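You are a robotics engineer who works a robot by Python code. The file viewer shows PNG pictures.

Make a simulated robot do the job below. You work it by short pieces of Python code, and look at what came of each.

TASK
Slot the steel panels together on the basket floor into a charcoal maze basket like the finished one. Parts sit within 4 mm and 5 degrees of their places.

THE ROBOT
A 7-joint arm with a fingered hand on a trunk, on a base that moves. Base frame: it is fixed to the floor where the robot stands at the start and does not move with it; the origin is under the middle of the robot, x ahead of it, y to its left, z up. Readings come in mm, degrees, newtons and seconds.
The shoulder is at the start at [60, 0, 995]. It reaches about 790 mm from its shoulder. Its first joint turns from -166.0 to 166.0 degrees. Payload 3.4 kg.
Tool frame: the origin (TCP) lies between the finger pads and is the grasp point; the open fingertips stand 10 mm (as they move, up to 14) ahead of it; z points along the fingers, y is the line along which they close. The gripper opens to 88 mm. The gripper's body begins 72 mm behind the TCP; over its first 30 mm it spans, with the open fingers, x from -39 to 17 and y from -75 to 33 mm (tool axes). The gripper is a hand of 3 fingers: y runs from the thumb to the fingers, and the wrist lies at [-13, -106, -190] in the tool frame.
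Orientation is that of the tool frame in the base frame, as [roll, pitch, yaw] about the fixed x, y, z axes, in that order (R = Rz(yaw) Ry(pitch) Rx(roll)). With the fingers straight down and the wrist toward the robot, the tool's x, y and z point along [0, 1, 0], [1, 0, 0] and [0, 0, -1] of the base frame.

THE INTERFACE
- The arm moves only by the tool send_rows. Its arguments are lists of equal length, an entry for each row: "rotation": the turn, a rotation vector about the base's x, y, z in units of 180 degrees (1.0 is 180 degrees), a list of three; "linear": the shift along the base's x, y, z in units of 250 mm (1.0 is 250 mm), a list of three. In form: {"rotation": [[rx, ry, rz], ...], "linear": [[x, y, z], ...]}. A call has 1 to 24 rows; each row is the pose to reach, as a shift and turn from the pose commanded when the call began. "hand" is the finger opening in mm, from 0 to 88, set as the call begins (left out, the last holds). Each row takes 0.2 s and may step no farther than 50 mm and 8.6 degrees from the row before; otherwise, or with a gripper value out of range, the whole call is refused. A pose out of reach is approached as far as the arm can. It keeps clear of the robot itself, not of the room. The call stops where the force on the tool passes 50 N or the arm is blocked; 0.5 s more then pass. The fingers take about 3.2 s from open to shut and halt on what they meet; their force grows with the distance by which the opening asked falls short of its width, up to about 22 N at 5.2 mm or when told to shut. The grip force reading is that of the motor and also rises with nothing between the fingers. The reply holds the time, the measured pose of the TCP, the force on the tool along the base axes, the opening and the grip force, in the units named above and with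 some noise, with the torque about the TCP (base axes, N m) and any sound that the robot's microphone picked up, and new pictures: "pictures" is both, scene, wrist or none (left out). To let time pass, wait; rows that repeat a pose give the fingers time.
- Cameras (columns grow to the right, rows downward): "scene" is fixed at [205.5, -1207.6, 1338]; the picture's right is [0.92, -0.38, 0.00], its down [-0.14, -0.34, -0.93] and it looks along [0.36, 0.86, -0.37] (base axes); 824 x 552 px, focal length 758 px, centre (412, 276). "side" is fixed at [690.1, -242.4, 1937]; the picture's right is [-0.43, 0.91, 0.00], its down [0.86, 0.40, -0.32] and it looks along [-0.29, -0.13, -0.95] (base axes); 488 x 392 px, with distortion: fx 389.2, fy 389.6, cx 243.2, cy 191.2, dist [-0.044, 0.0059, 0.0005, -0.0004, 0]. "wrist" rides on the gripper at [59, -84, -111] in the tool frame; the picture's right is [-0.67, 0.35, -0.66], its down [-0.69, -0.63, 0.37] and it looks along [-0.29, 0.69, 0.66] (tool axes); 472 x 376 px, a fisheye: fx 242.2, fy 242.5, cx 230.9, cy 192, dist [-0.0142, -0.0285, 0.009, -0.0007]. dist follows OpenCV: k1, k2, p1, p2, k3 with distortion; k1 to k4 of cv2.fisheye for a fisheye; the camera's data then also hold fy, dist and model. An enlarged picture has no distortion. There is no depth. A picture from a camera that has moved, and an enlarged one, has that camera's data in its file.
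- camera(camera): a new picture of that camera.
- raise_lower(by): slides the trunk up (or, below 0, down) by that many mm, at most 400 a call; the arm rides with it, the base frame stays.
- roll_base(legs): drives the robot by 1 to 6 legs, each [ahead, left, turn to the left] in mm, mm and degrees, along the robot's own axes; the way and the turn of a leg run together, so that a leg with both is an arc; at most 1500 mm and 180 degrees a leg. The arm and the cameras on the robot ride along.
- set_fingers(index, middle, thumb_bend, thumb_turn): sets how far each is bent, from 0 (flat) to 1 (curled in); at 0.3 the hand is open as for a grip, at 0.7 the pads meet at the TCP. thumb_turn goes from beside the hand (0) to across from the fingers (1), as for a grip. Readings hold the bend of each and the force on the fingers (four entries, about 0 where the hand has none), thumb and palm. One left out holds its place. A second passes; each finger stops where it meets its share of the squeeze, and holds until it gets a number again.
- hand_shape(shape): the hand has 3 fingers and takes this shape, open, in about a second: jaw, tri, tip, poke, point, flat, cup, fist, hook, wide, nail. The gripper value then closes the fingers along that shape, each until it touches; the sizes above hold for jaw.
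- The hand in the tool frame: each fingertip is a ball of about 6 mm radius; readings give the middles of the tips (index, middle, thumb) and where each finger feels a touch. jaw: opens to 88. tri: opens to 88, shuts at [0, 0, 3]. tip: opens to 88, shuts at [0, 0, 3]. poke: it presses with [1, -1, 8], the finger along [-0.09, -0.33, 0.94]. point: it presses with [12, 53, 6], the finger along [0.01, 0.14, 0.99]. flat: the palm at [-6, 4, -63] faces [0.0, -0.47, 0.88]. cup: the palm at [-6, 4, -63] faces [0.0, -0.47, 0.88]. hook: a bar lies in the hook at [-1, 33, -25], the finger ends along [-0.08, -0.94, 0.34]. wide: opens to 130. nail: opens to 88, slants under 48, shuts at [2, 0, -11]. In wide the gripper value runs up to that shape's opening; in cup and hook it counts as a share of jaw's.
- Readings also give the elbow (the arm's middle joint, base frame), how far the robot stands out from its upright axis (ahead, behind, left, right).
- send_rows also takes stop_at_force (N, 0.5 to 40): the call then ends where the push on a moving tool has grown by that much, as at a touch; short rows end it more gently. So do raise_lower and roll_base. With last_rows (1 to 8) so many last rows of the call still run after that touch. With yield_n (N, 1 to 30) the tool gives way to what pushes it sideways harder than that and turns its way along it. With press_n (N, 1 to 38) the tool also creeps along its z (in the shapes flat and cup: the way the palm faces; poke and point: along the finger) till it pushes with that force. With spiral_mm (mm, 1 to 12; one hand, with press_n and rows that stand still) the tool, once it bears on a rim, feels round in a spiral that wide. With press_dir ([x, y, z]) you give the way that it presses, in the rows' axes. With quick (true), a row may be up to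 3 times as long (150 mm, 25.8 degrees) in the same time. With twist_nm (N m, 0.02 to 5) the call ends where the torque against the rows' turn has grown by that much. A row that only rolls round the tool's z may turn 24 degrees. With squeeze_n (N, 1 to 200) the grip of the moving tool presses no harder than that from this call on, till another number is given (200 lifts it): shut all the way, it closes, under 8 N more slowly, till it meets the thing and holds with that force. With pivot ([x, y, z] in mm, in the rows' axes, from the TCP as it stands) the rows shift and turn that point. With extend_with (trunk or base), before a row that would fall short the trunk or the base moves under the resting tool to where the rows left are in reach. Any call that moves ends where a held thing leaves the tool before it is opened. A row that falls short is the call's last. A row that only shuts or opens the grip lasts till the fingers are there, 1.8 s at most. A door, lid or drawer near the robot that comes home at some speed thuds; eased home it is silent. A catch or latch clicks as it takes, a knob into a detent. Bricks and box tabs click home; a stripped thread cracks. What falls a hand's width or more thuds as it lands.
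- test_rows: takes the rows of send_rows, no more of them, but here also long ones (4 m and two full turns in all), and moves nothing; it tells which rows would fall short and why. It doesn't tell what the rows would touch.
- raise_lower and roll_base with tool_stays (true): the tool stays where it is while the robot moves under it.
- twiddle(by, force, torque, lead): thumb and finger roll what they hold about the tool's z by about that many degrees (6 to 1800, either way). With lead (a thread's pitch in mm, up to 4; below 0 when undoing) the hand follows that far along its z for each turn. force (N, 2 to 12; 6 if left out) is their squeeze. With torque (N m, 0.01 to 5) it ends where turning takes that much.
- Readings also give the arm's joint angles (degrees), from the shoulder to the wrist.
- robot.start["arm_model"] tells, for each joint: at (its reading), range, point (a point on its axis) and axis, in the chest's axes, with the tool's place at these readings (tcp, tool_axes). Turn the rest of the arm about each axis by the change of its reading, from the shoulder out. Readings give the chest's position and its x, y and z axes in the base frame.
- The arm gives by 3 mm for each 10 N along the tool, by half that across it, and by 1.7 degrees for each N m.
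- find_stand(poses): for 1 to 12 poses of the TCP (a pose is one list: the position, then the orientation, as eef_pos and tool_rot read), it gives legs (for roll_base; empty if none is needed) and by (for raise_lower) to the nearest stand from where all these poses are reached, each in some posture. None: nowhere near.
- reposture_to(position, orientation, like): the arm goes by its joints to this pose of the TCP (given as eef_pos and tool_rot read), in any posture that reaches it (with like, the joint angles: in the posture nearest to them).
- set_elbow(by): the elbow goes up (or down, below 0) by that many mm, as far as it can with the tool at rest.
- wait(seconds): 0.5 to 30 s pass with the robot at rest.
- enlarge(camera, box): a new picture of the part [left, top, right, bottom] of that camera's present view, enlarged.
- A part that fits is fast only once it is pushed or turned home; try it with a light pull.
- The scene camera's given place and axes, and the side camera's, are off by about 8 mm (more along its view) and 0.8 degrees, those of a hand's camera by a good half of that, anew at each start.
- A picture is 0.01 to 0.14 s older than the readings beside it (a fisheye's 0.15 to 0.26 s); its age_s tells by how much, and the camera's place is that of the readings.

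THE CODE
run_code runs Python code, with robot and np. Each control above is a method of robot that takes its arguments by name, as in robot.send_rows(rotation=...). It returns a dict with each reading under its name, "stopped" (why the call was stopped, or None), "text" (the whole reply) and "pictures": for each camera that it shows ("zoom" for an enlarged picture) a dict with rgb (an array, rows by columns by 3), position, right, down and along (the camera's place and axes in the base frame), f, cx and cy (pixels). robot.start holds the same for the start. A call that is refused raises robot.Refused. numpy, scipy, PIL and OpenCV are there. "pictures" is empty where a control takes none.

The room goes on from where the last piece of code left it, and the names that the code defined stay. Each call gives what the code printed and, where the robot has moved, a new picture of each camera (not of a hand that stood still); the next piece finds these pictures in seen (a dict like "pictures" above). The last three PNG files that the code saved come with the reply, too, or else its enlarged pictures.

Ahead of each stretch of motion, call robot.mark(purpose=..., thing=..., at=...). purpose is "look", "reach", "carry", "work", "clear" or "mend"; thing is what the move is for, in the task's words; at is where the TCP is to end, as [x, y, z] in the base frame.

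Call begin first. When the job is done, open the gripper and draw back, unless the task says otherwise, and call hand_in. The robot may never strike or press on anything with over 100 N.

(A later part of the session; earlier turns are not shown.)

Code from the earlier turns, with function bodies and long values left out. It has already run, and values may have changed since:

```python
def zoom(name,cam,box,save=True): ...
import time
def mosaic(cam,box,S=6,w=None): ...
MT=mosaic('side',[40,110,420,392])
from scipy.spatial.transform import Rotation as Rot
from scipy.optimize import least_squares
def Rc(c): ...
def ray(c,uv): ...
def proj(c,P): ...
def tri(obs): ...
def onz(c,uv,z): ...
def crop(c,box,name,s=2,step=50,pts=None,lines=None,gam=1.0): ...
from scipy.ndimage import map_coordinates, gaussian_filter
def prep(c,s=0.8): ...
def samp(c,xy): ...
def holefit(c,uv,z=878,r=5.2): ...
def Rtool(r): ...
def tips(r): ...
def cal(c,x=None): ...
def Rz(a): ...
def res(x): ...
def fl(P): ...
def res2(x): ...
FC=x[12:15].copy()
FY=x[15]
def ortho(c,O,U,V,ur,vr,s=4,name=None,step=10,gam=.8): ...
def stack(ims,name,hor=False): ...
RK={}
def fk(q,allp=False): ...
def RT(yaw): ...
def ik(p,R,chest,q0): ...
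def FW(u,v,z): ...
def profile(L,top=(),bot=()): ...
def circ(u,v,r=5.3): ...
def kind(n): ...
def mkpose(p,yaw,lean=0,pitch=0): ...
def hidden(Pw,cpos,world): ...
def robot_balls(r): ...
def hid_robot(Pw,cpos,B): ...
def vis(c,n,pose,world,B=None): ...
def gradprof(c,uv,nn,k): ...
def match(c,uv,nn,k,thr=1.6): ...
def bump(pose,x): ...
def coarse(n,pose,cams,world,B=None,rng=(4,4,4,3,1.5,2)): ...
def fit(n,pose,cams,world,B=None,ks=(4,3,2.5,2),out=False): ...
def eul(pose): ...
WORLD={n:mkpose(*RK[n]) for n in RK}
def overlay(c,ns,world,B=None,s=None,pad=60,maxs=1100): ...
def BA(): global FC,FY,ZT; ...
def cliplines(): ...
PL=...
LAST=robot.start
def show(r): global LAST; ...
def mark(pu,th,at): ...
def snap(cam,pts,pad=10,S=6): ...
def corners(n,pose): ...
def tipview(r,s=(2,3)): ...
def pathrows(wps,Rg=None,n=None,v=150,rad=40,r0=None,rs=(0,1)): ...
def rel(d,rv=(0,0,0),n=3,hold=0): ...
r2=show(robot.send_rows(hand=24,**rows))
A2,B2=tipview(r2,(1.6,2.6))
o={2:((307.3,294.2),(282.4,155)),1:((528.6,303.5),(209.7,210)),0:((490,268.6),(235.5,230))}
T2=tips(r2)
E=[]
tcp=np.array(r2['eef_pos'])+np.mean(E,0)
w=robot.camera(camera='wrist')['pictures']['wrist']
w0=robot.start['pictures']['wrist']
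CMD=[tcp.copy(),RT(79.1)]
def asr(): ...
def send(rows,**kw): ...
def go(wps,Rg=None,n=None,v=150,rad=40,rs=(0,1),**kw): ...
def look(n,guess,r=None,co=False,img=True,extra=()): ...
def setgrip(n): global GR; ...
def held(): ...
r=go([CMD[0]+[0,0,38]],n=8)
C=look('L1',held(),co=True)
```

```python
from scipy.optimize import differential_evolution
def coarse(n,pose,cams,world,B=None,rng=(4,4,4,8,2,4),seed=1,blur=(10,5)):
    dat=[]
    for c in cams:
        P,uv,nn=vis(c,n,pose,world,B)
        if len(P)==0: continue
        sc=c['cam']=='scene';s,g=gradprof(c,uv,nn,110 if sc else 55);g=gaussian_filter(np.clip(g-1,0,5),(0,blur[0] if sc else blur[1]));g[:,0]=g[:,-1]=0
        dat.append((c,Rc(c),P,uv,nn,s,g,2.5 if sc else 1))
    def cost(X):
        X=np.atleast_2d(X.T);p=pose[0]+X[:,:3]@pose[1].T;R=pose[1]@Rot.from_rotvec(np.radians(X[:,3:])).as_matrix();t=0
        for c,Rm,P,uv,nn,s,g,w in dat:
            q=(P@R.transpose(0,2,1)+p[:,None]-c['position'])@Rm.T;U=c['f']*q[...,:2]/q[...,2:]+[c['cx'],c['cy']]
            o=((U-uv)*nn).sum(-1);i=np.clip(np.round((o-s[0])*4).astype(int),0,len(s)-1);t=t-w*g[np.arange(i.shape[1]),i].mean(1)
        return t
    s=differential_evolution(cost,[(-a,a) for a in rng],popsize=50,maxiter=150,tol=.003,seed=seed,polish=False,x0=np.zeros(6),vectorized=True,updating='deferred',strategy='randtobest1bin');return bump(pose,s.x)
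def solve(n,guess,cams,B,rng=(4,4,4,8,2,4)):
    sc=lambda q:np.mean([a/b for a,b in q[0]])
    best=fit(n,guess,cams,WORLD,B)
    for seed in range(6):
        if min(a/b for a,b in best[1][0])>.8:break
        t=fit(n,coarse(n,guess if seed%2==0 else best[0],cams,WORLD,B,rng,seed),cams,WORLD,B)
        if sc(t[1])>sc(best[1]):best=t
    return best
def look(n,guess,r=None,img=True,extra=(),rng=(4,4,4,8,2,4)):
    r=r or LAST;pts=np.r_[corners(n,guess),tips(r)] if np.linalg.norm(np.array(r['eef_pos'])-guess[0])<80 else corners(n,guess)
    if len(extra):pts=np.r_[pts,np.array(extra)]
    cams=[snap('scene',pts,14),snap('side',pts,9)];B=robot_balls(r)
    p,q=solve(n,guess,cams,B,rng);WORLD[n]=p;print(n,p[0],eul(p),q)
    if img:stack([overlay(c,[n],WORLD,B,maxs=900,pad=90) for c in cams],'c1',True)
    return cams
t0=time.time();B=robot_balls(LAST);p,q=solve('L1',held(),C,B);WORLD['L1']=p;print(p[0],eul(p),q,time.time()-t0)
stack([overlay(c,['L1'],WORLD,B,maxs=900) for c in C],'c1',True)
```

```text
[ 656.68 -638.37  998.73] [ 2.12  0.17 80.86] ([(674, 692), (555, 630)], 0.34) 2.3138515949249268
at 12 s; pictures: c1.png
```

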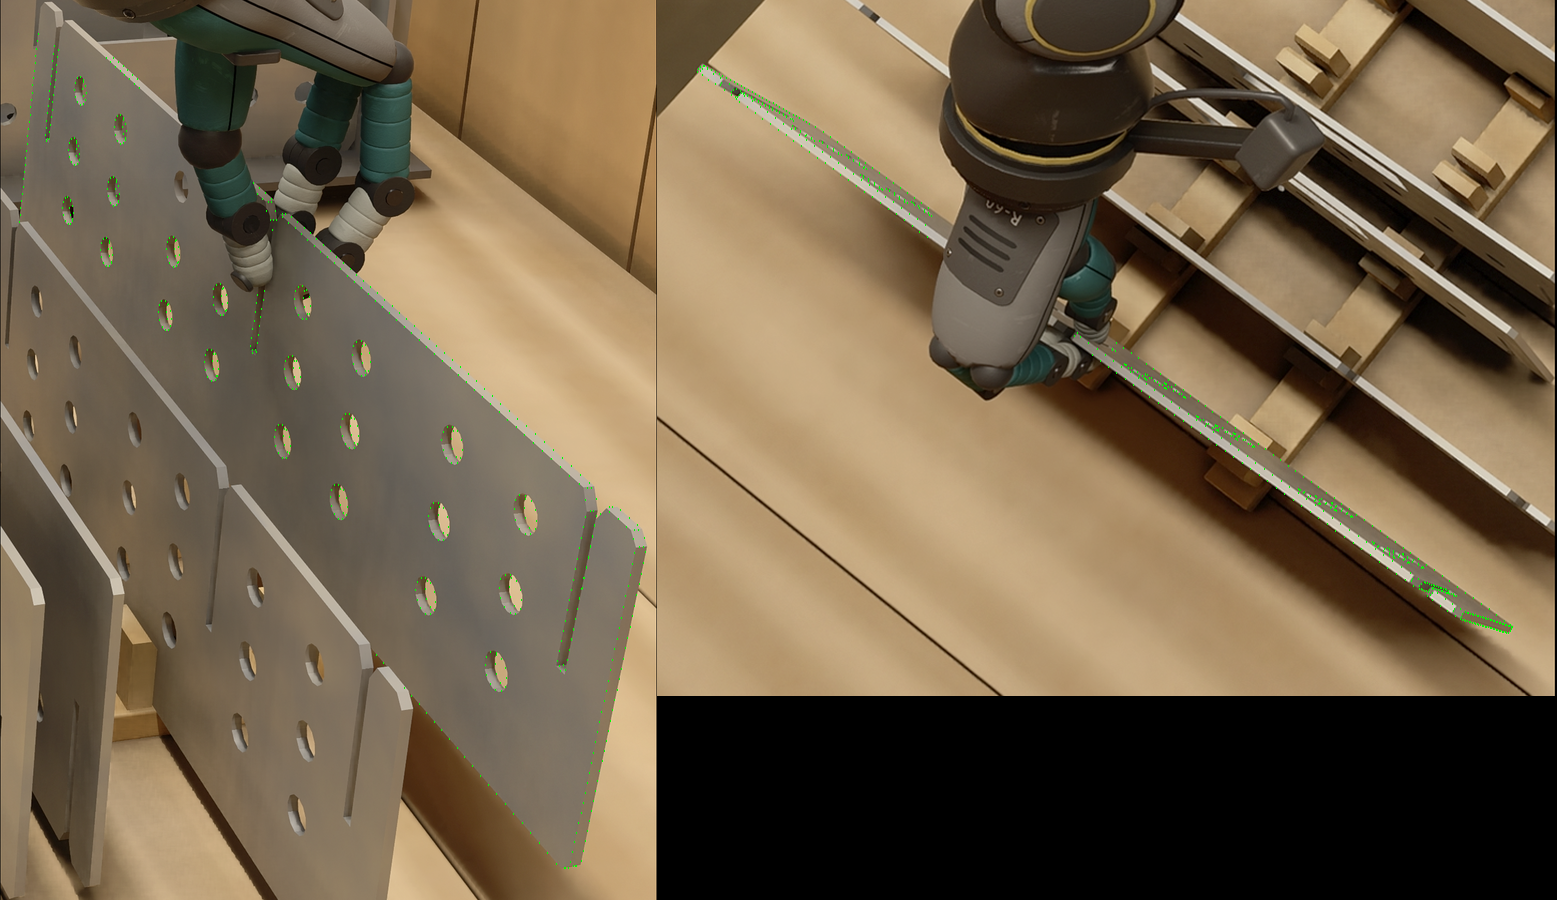

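```python
def toolfor(pose): R=pose[1]@GR[1].T;return pose[0]-R@GR[0],R
def tgt(n,dz=0): return mkpose(PL[n][0]+[0,0,dz],PL[n][1])
def report(n):
    p,R=WORLD[n];tp,tR=tgt(n);h={'L':(-129,129),'e':(-112,112),'b':(-45,67)}[n[0]]
    print(' rel (lean,pitch,yaw)',Rot.from_matrix(tR.T@R).as_euler('xyz',degrees=True),'top',(p-tp)@tR)
    for a in h: v=np.array([a,0,-100]);print('  bottom at',a,(p+R@v-tp)@tR-v)
setgrip('L1');p,R=toolfor(tgt('L1',27))
wps=[np.r_[CMD[0][:2],1078],np.r_[p[:2],1072],p]
rows=pathrows(wps,R,v=150,rad=60,r0=asr(),rs=(.1,.85));t=robot.test_rows(**rows)['text'];print(len(rows['linear']),t)
if t.startswith('every'):
    r=send(rows);C=look('L1',held(),extra=corners('L1',tgt('L1')));report('L1')
```

```text
24 every row is in reach
fingertips at the last pose, as now bent (base frame): [[638.0, -168.0, 975.0], [637.0, -182.0, 976.0], [628.0, -171.0, 976.0]]
{'stopped': None, 'time_s': 18.2, 'eef_pos': [633.1, -171.5, 976.5], 'tool_rot': [178.1, -0.4, 76.7], 'force': [0.2, 0.0, -8.1], 'wrist_torque': [0.0, -0.05, -0.02], 'gripper_width': 0.0, 'grasp_force': 21.4, 'finger forces': [13.3, 5.7, 0.1, 0.1, 20.6, 0.1], 'fingertips': [[5.1, 4.0, 3.9], [-7.9, 5.4, 2.8], [-0.4, -6.5, 2.6]], 'joint angles': [-21.8, 19.9, -1.7, 98.0, -37.2, 33.8, 60.0]}
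['touch: [[5.6, 0.1, 4.2], [-8.2, 1.3, 2.8], [-0.7, -2.0, 2.0]]', "joints allow a turn about the tool's z of: [90.0, -130.0]"]
cmd [ 633.91 -173.37  978.04] [177.88  -0.23  76.55]
L1 [ 633.48 -173.14  995.43] [ 1.58 -0.91 79.44] ([(563, 573), (524, 633)], 0.21)
 rel (lean,pitch,yaw) [ 1.58 -0.91  1.28] top [ 0.8   0.55 26.01]
  bottom at -129 [ 2.37  0.47 24.01]
  bottom at 129 [ 2.27  6.22 28.1 ]
at 18 s; pictures: scene, wrist, side, c1.png
```

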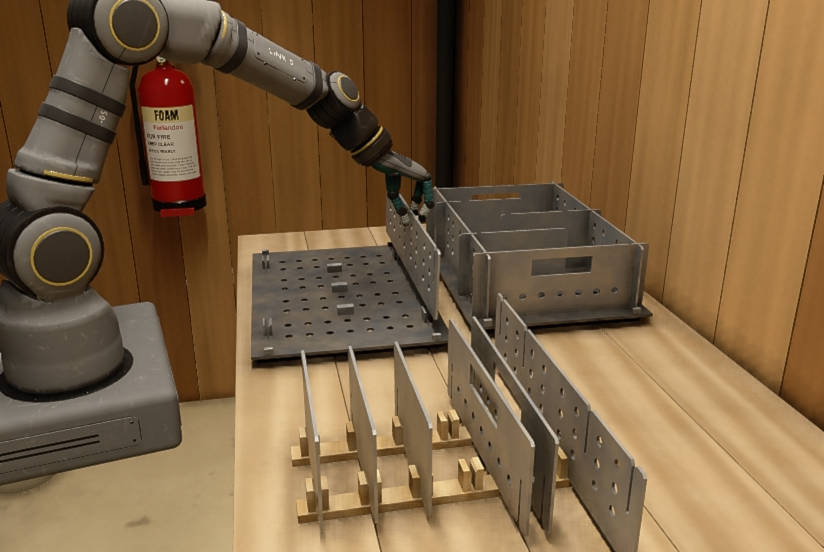

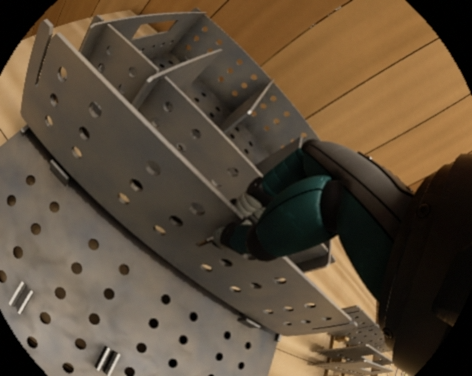

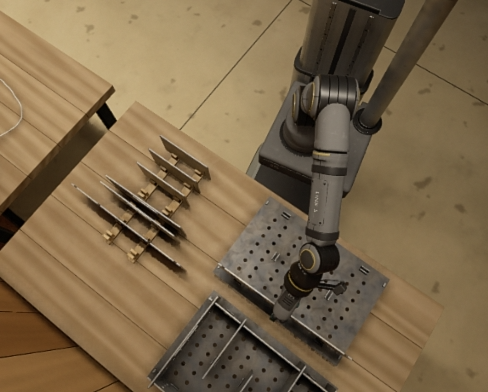

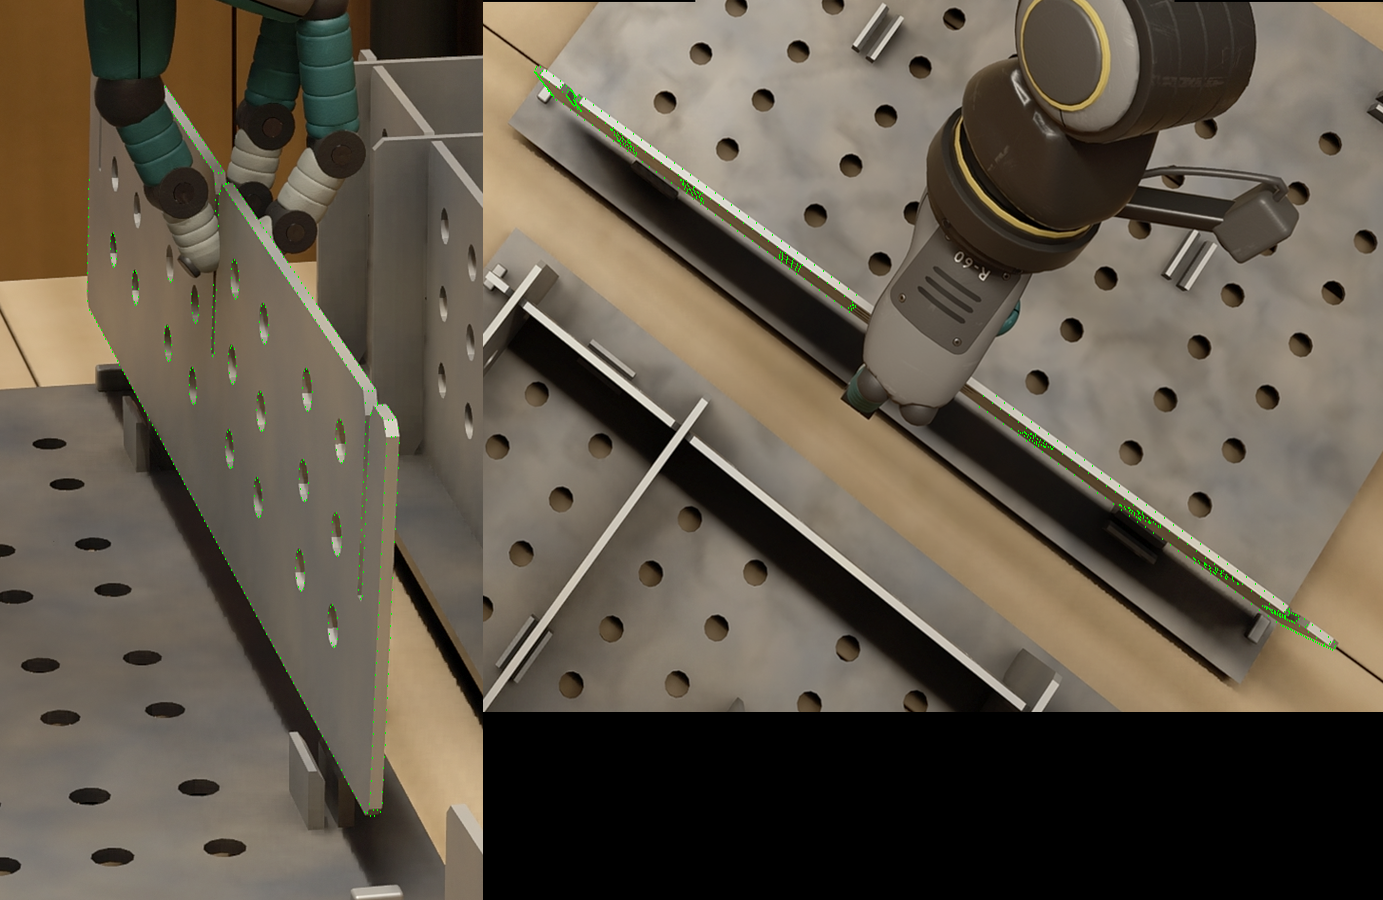

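```python
def aim(n,dz,keep=1.,at=-100,off=(0,0)):
    """tool pose that puts the panel's line at height `at` over its place; the lean stays (share keep)"""
    tp,tR=tgt(n,dz);lean=Rot.from_matrix(tR.T@held()[1]).as_euler('xyz',degrees=True)[0]*keep
    R=tR@Rot.from_euler('x',lean,degrees=True).as_matrix();v=np.array([0,0,at])
    return toolfor((tp+tR@(v+[off[0],off[1],0])-R@v,R))
setgrip('L1');p,R=aim('L1',20)
r=go([p],R,n=4);C=look('L1',held(),extra=corners('L1',tgt('L1')));report('L1')
```

```text
{'stopped': None, 'time_s': 19.4, 'eef_pos': [634.9, -173.9, 971.4], 'tool_rot': [178.1, 0.5, 75.3], 'force': [1.1, -0.2, -8.9], 'wrist_torque': [0.03, -0.01, 0.02], 'gripper_width': 0.0, 'grasp_force': 22.1, 'finger forces': [13.4, 5.6, 0.0, 0.0, 20.7, 0.0], 'fingertips': [[5.1, 4.0, 3.9], [-7.9, 5.4, 2.8], [-0.4, -6.5, 2.6]], 'joint angles': [-22.5, 21.2, -2.5, 97.2, -38.2, 34.7, 61.7]}
['touch: [[5.6, -0.2, 3.9], [-7.3, 0.7, 3.5], [-0.2, -2.1, 2.3]]', "joints allow a turn about the tool's z of: [90.0, -130.0]"]
cmd [ 636.93 -175.11  972.  ] [177.84   0.68  75.27]
L1 [ 636.05 -176.04  989.83] [ 1.64 -0.79 78.21] ([(561, 578), (531, 632)], 0.22)
 rel (lean,pitch,yaw) [ 1.64 -0.79  0.04] top [-1.51 -2.56 20.4 ]
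  bottom at -129 [-0.13  0.22 18.67]
  bottom at 129 [-0.15  0.4  22.23]
at 19 s; pictures: scene, wrist, side, c1.png
```

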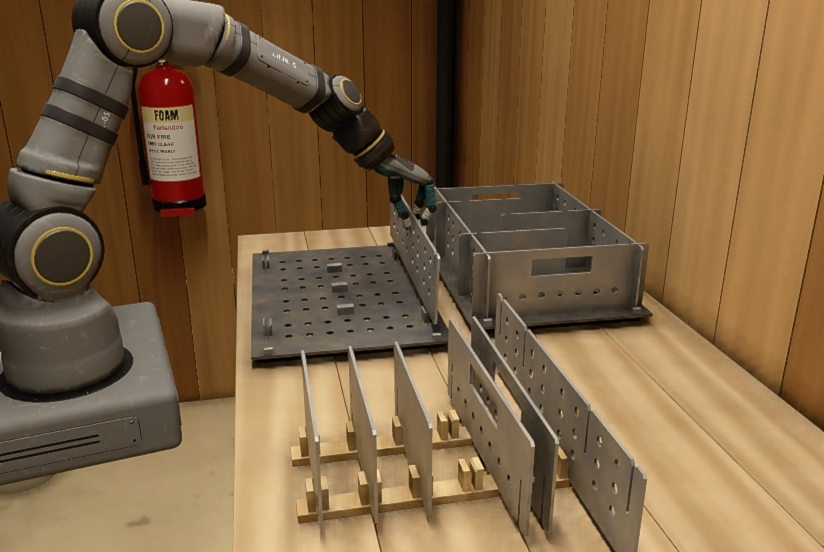

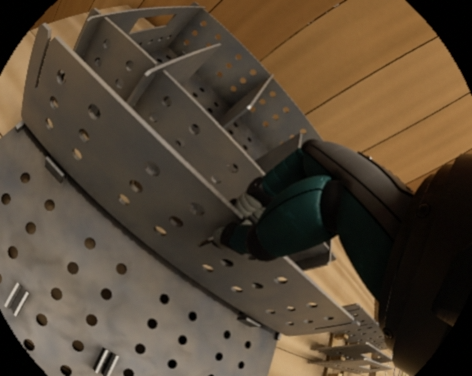

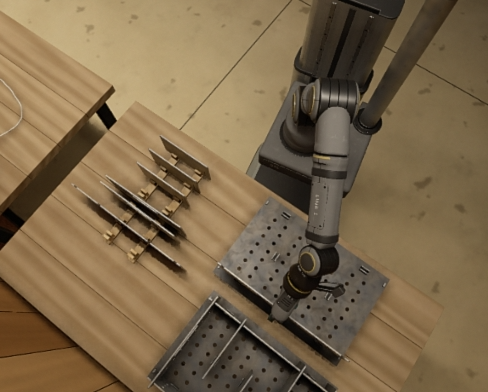

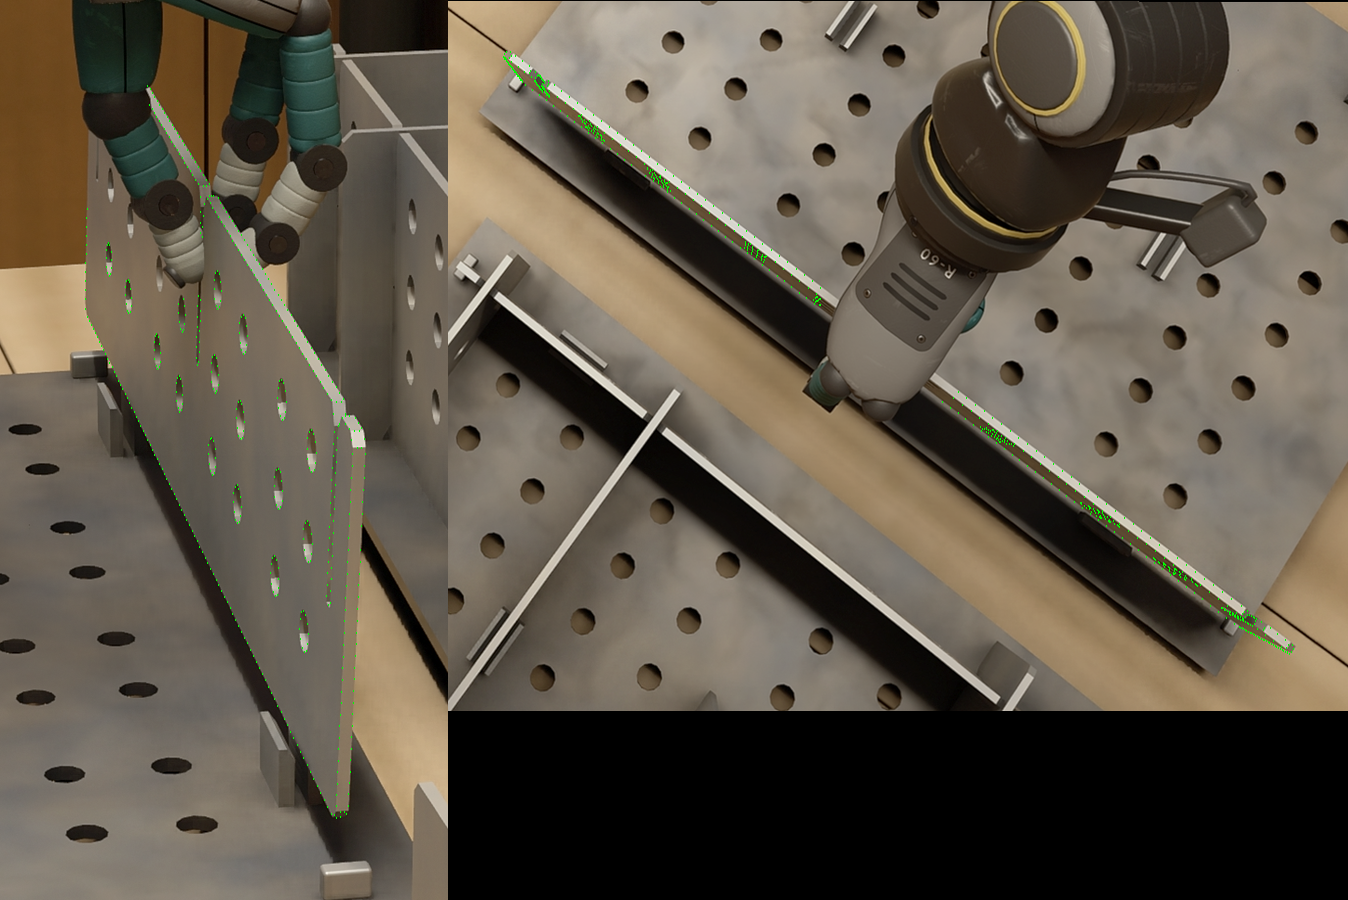

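```python
def seatpos(n,dz):
    g=CMD[0]+3*CMD[1][:,2];p,R=WORLD[n];loc=(g-p)@R;tp,tR=tgt(n,dz);return CMD[0]+(tp+tR@loc-g)
setgrip('L1')
r=go([CMD[0]+[0,0,-9],seatpos('L1',-2)],n=10,stop_at_force=10)
C=look('L1',tgt('L1'));report('L1')
```

```text
{'stopped': None, 'time_s': 21.8, 'eef_pos': [632.8, -171.2, 954.0], 'tool_rot': [178.1, 0.4, 75.5], 'force': [0.3, -2.0, -1.3], 'wrist_torque': [-0.01, -0.01, 0.05], 'gripper_width': 0.0, 'grasp_force': 22.0, 'finger forces': [14.1, 6.2, 0.1, 0.0, 21.8, 0.0], 'fingertips': [[5.1, 4.0, 3.9], [-7.9, 5.4, 2.8], [-0.7, -5.4, 2.3]], 'joint angles': [-23.9, 22.6, -3.8, 98.8, -40.6, 32.2, 65.3]}
['touch: [[4.7, -0.6, 3.9], [-7.7, 0.5, 2.8], [-0.2, -1.8, 2.2]]', "joints allow a turn about the tool's z of: [90.0, -130.0]"]
cmd [ 635.27 -173.51  949.62] [177.84   0.68  75.27]
L1 [ 633.55 -174.61  972.73] [ 0.05 -1.01 78.19] ([(498, 566), (561, 606)], 0.18)
 rel (lean,pitch,yaw) [ 0.05 -1.01  0.03] top [-0.63  0.19  3.3 ]
  bottom at -129 [1.16 0.22 1.04]
  bottom at 129 [1.12 0.34 5.6 ]
at 22 s; pictures: scene, wrist, side, c1.png
```

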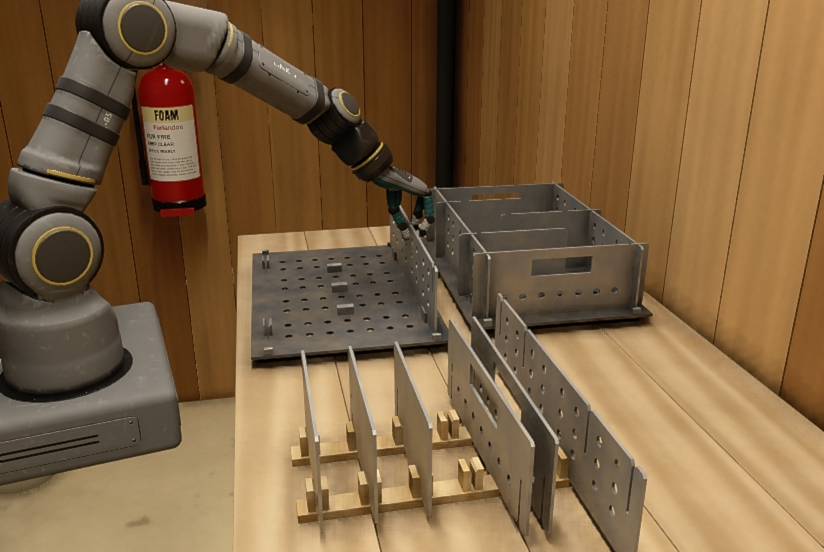

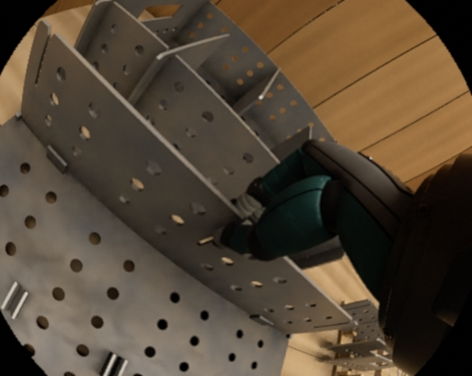

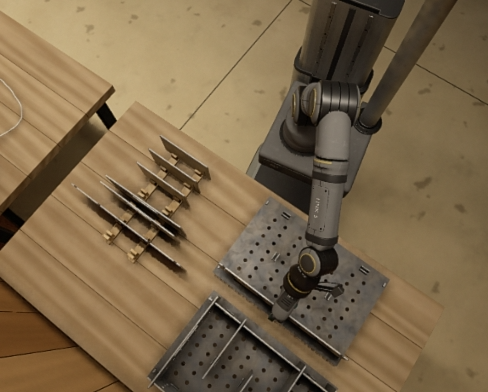

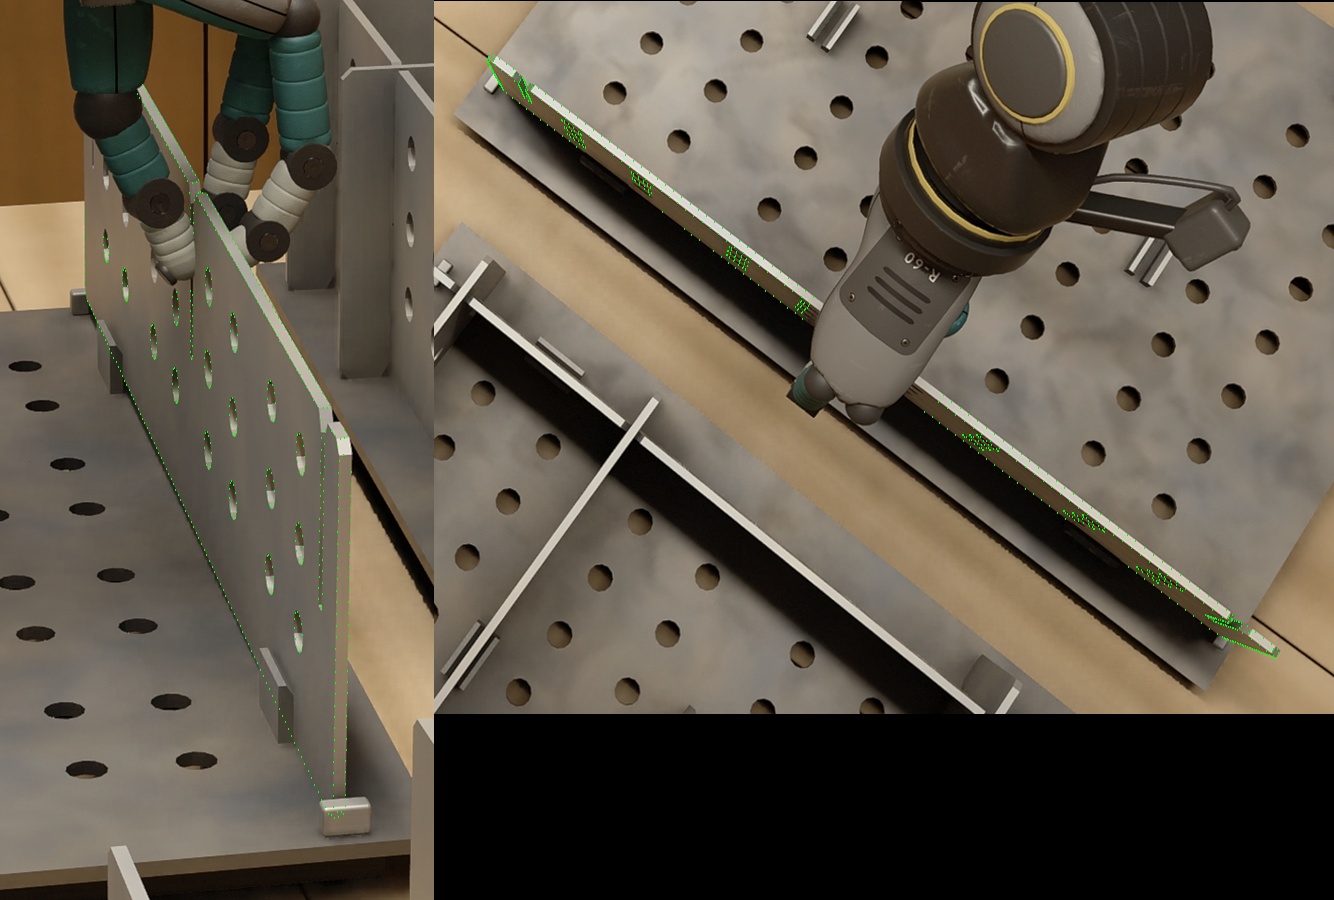

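```python
mark('work','long steel panel with the middle slot',CMD[0])
ex=tgt('L1')[1][:,0]
r=send(rel(-1.8*ex,n=2,hold=2),stop_at_force=10)
C=look('L1',WORLD['L1']);report('L1')
```

```text
{'stopped': None, 'time_s': 22.7, 'eef_pos': [633.8, -173.0, 950.1], 'tool_rot': [178.0, 0.5, 75.6], 'force': [-0.6, 0.0, -6.3], 'wrist_torque': [-0.02, -0.03, 0.02], 'gripper_width': 0.0, 'grasp_force': 22.5, 'finger forces': [13.9, 5.6, 0.0, 0.1, 20.6, 0.0], 'fingertips': [[5.1, 4.0, 3.9], [-9.8, 4.7, 2.9], [-0.1, -6.1, 1.7]], 'joint angles': [-23.8, 22.6, -3.9, 99.2, -40.7, 31.8, 65.2]}
['mean force: [0.17, -0.22, -4.7]', 'touch: [[5.6, -0.5, 3.6], [-10.3, 0.8, 2.8], [1.0, -2.3, 1.6]]', "joints allow a turn about the tool's z of: [90.0, -130.0]"]
cmd [ 634.9  -175.27  949.62] [177.84   0.68  75.27]
L1 [ 633.71 -175.56  969.49] [ 0.3  -0.01 78.22] ([(502, 569), (537, 589)], 0.22)
 rel (lean,pitch,yaw) [ 0.3  -0.01  0.06] top [-1.52 -0.17  0.07]
  bottom at -129 [-1.5   0.23  0.03]
  bottom at 129 [-1.5   0.49  0.1 ]
at 23 s; pictures: scene, wrist, side, c1.png
```

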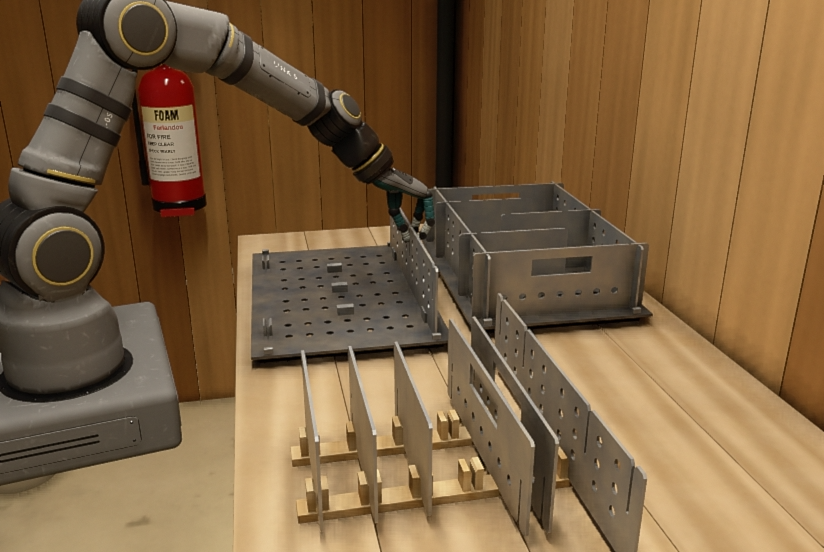

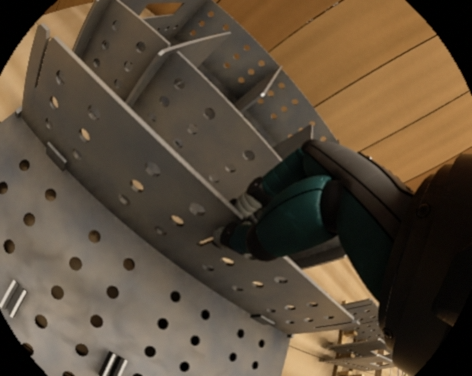

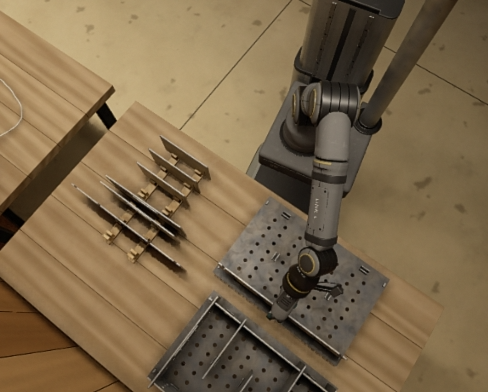

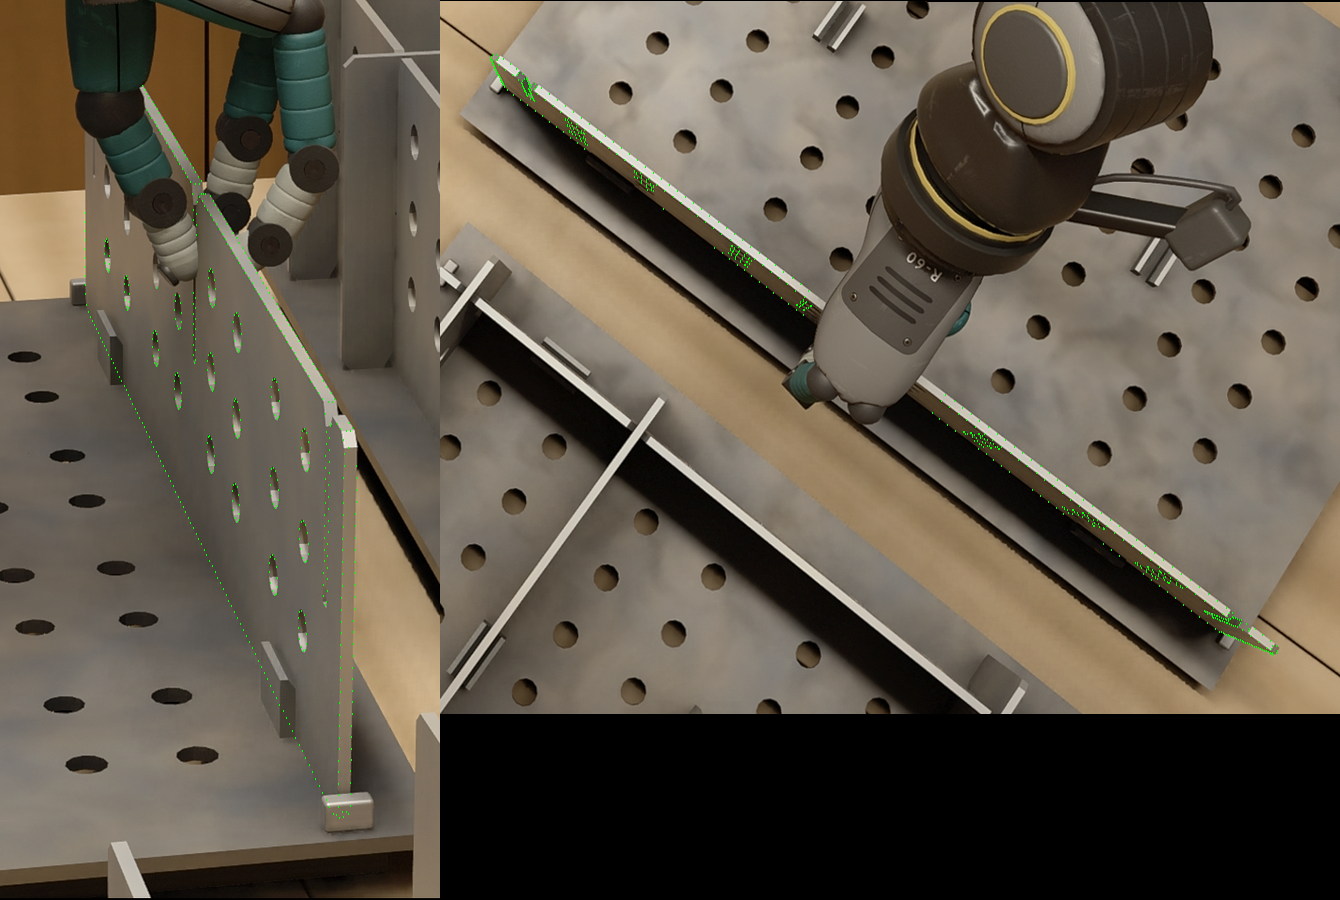

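```python
HL=np.array([[(i-3)*28,v,0] for v in(-147,-111,-61,-25,25,61,111,147.) for i in range(7)])
def floorcheck(m=None):
    Pq=FC+HL@Rz(FY).T;m=m or snap('side',[FW(a,b,0) for a in(-135,135) for b in(-200,200)],6);B=robot_balls(LAST);ok=np.ones(len(Pq),bool)
    for d in([7,0,0],[-7,0,0],[0,7,0],[0,-7,0],[0,0,0]):ok&=~hidden(Pq+d,m['position'],WORLD)&~hid_robot(Pq+d,m['position'],B)
    O=np.array([fl(onz(m,holefit(m,u,FC[2])[0],FC[2])) for u in proj(m,Pq[ok])])
    s=least_squares(lambda x:(HL[ok]@Rz(x[2]).T+[x[0],x[1],0]-O)[:,:2].ravel(),[0,0,0],loss='soft_l1',f_scale=.2);print('floor shift',s.x,ok.sum(),np.median(abs(s.fun)));return m,s.x
m,_=floorcheck()
stack([ortho(c,FW(112,v,8),Rz(FY)[:,1],-Rz(FY)[:,0],(-15,15),(-15,15),s=16,step=5) for c in(MT,m) for v in(-190,190)],'c1',True)
```

```text
floor shift [-0.03 -0.05 -0.01] 32 0.03406565898151115
at 23 s; pictures: c1.png
```

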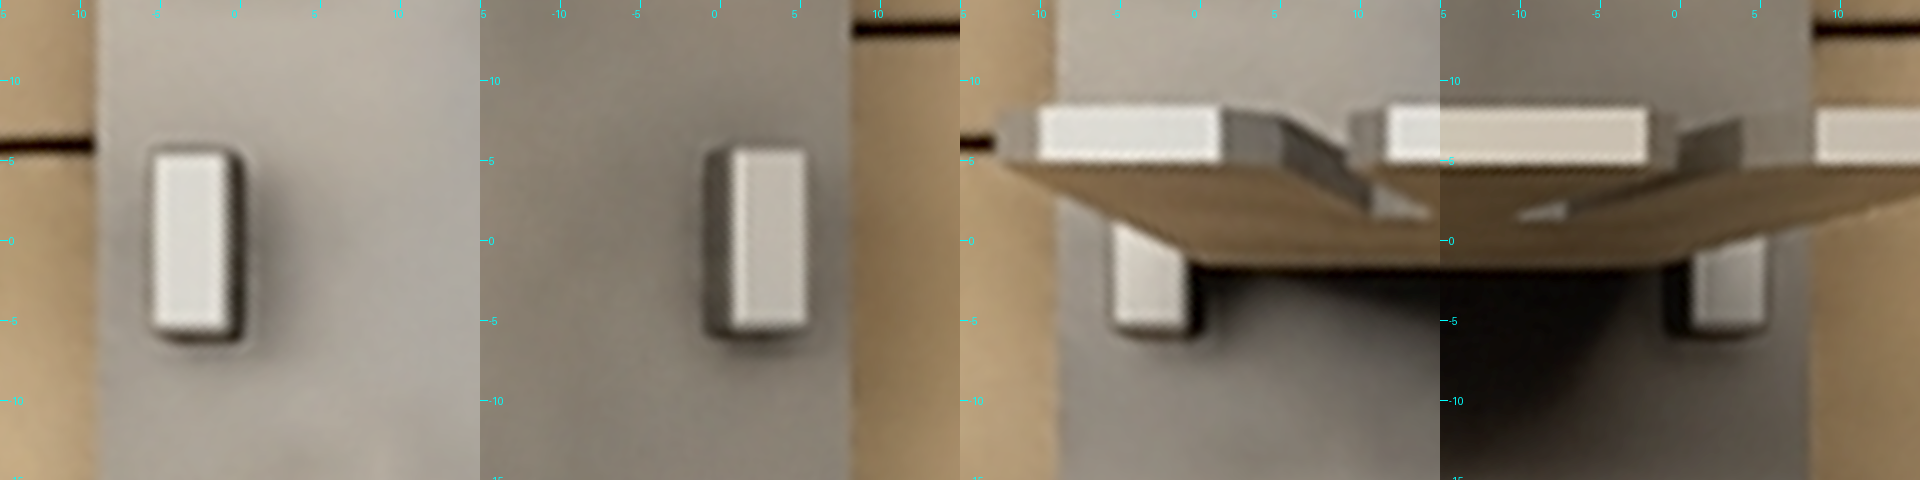

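```python
def fit(n,pose,cams,world,B=None,ks=(4,3,3,2.5,2),out=False,verbose=False):
    for k in ks:
        dat=[]
        for c in cams:
            P,uv,nn=vis(c,n,pose,world,B)
            if len(P)==0: continue
            m,ok=match(c,uv,nn,k);dat.append((c,P[ok],m[ok],nn[ok],len(P)))
        W=[]
        for c,P,m,nn,_ in dat:
            w=np.ones(len(P))
            if c['cam']=='side':
                h={'L':190,'e':130,'b':85}[n[0]]
                w[(P[:,2]<-6)&(P[:,2]>-99)&(abs(P[:,0])<h-1)]=.15
                w[(abs(P[:,1])<1)&(P[:,2]>-.1)]=3
            W.append(w)
        W=np.concatenate(W);x=np.zeros(6+2*len(dat))
        def e(x):
            p,R=bump(pose,x[:6]);return np.concatenate([((proj(c,p+P@R.T)+x[6+2*i:8+2*i]-m)*nn).sum(1) for i,(c,P,m,nn,_) in enumerate(dat)])
        for it in range(4):
            w=W/np.sqrt(1+(e(x)/(k/(2 if it==0 else 4)))**2)
            x=least_squares(lambda x:np.r_[w*e(x),x[:6]*.02,x[6:]*1.5],x).x
        f=e(x);pose=bump(pose,x[:6])
    q=[(len(d[1]),d[4]) for d in dat],round(float(np.median(abs(f))),2),np.round(x[6:],2)
    return (pose,q,dat) if out else (pose,q)
B=robot_balls(LAST)
for g in(WORLD['L1'],tgt('L1')):
    WORLD['L1'],q=fit('L1',g,C,WORLD,B);print(q);report('L1')
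```

```text
([(503, 570), (536, 590)], 0.2, array([0.27, 0.49, 0.25, 0.08]))
 rel (lean,pitch,yaw) [ 0.32 -0.02  0.05] top [-1.49 -0.16  0.13]
  bottom at -129 [-1.46  0.28  0.09]
  bottom at 129 [-1.46  0.52  0.17]
([(503, 570), (536, 590)], 0.2, array([0.27, 0.49, 0.25, 0.08]))
 rel (lean,pitch,yaw) [ 0.32 -0.02  0.05] top [-1.49 -0.16  0.13]
  bottom at -129 [-1.46  0.28  0.09]
  bottom at 129 [-1.46  0.52  0.17]
at 23 s; pictures: none, as the robot has not moved
```

```python
C2=look('L1',WORLD['L1'],img=False);report('L1')
stack([ortho(c,FW(112,0,100),Rz(FY)[:,1],-Rz(FY)[:,0],(-200,200),(-10,12),s=4.5) for c in(C[1],m,C2[1])],'c1')
```

```text
L1 [ 633.81 -175.63  969.54] [ 0.32 -0.   78.2 ] ([(513, 566), (547, 600)], 0.19, array([-0.21,  0.43,  0.44,  0.11]))
 rel (lean,pitch,yaw) [ 0.32 -0.    0.04] top [-1.57 -0.28  0.12]
  bottom at -129 [-1.57  0.2   0.12]
  bottom at 129 [-1.57  0.36  0.13]
at 23 s; pictures: c1.png
```

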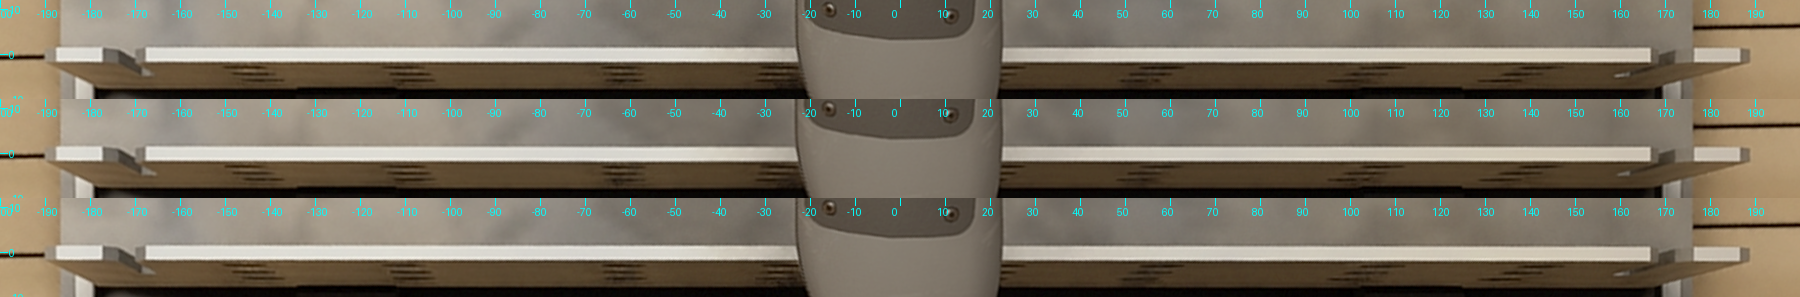

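```python
p,q,dat=fit('L1',WORLD['L1'],C2,WORLD,B,ks=(4,),out=True)
c,P,m_,nn,_=dat[1];e=((proj(c,p[0]+P@p[1].T)-m_)*nn).sum(1);k=abs(P[:,1])<1
print(np.c_[P[k],e[k]]);print(PL['L1'],FW(112,0,100),FY)
```

```text
[[ 190.     -0.5    -3.      0.54]
 [ 190.      0.5    -3.      0.55]
 [ 187.     -0.5     0.      0.64]
 [ 187.      0.5     0.      0.61]
 [ 176.6    -0.5     0.      1.13]
 [ 176.6     0.5     0.      1.15]
 [ 173.9    -0.5    -5.      0.23]
 [ 173.9     0.5    -5.      0.27]
 [ 173.9    -0.5   -50.4     0.57]
 [ 170.1    -0.5    -5.      0.56]
 [ 170.1     0.5    -5.      1.18]
 [ 167.4    -0.5     0.     -0.17]
 [ 167.4     0.5     0.     -0.19]
 [-167.4    -0.5     0.      1.13]
 [-167.4     0.5     0.      1.13]
 [-170.1    -0.5    -5.     -0.58]
 [-170.1     0.5    -5.      0.74]
 [-173.9    -0.5   -50.4     0.71]
 [-173.9     0.5   -50.4     0.2 ]
 [-173.9    -0.5    -5.      0.87]
 [-173.9     0.5    -5.      0.53]
 [-176.6    -0.5     0.      0.05]
 [-176.6     0.5     0.      0.07]
 [-187.     -0.5     0.      0.47]
 [-187.      0.5     0.      0.38]
 [-190.     -0.5    -3.      0.46]
 [-190.      0.5    -3.      0.56]]
(array([ 633.86, -174.03,  969.43]), np.float64(78.16637266042129)) [ 633.67 -174.88  969.35] -11.758268885845418
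at 23 s; pictures: none, as the robot has not moved
```

```python
def setPL():
    global PL;PL={'L1':(FW(112,0,100),FY+90),'L2':(FW(-112,0,100),FY+90),'eA':(FW(0,172,100),FY+180),'eB':(FW(0,-172,100),FY+180),'b1':(FW(-45,86,100),FY+180),'b2':(FW(45,0,100),FY),'b3':(FW(-45,-86,100),FY+180)}
setPL();report('L1')
mark('clear','long steel panel with the middle slot',CMD[0]+[0,0,65])
r=send(rel([0,0,0],n=1),hand=22)
g=WORLD['L2'][0]+[0,0,-12]
mark('reach','long steel panel with two inner slots',g)
wps=[np.r_[CMD[0][:2],1025],np.r_[g[:2],1020],g]
rows=pathrows(wps,RT(RK['L2'][1]),v=170,rad=40,r0=asr(),rs=(.1,.85));t=robot.test_rows(**rows)['text'];print(len(rows['linear']),t)
if t.startswith('every') and r['gripper_width']>15:
    r=send(rows);A2,B2=tipview(r,(1.6,2.6))
```

```text
rel (lean,pitch,yaw) [ 0.32 -0.   -0.04] top [-0.71 -0.29  0.2 ]
  bottom at -129 [-0.7   0.35  0.19]
  bottom at 129 [-0.7   0.18  0.21]
{'stopped': None, 'time_s': 24.9, 'eef_pos': [634.3, -172.8, 950.9], 'tool_rot': [178.0, 0.5, 75.5], 'force': [-0.6, -0.6, 0.8], 'wrist_torque': [0.04, 0.01, 0.01], 'gripper_width': 21.9, 'grasp_force': 0.0, 'finger forces': [0.0, 0.0, 0.1, 0.0, 0.1, 0.0], 'fingertips': [[4.5, 16.8, 2.3], [-9.5, 17.2, 2.5], [0.8, -18.0, 3.5]], 'joint angles': [-23.8, 22.9, -3.9, 99.0, -40.7, 31.7, 65.4]}
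['mean force: [0.21, 0.12, -0.81]', "joints allow a turn about the tool's z of: [90.0, -130.0]"]
cmd [ 634.9  -175.27  949.62] [177.84   0.68  75.27]
22 every row is in reach
fingertips at the last pose, as now bent (base frame): [[624.0, -625.0, 946.0], [622.0, -639.0, 946.0], [589.0, -624.0, 946.0]]
{'stopped': None, 'time_s': 30.4, 'eef_pos': [606.4, -628.1, 948.8], 'tool_rot': [179.8, 0.0, 79.1], 'force': [0.4, 0.6, -0.4], 'wrist_torque': [0.0, 0.03, 0.01], 'gripper_width': 21.9, 'grasp_force': 0.0, 'finger forces': [0.1, 0.0, 0.0, 0.0, 0.0, 0.0], 'fingertips': [[4.5, 16.8, 2.3], [-9.5, 17.2, 2.5], [0.8, -18.0, 3.5]], 'joint angles': [43.9, 37.4, 4.1, 76.5, 26.8, 36.2, -48.0]}
["joints allow a turn about the tool's z of: [110.0, -50.0]"]
cmd [ 606.85 -628.41  948.36] [180.     0.    79.23]
at 30 s; pictures: scene, wrist, side, c1.png, c2.png
```

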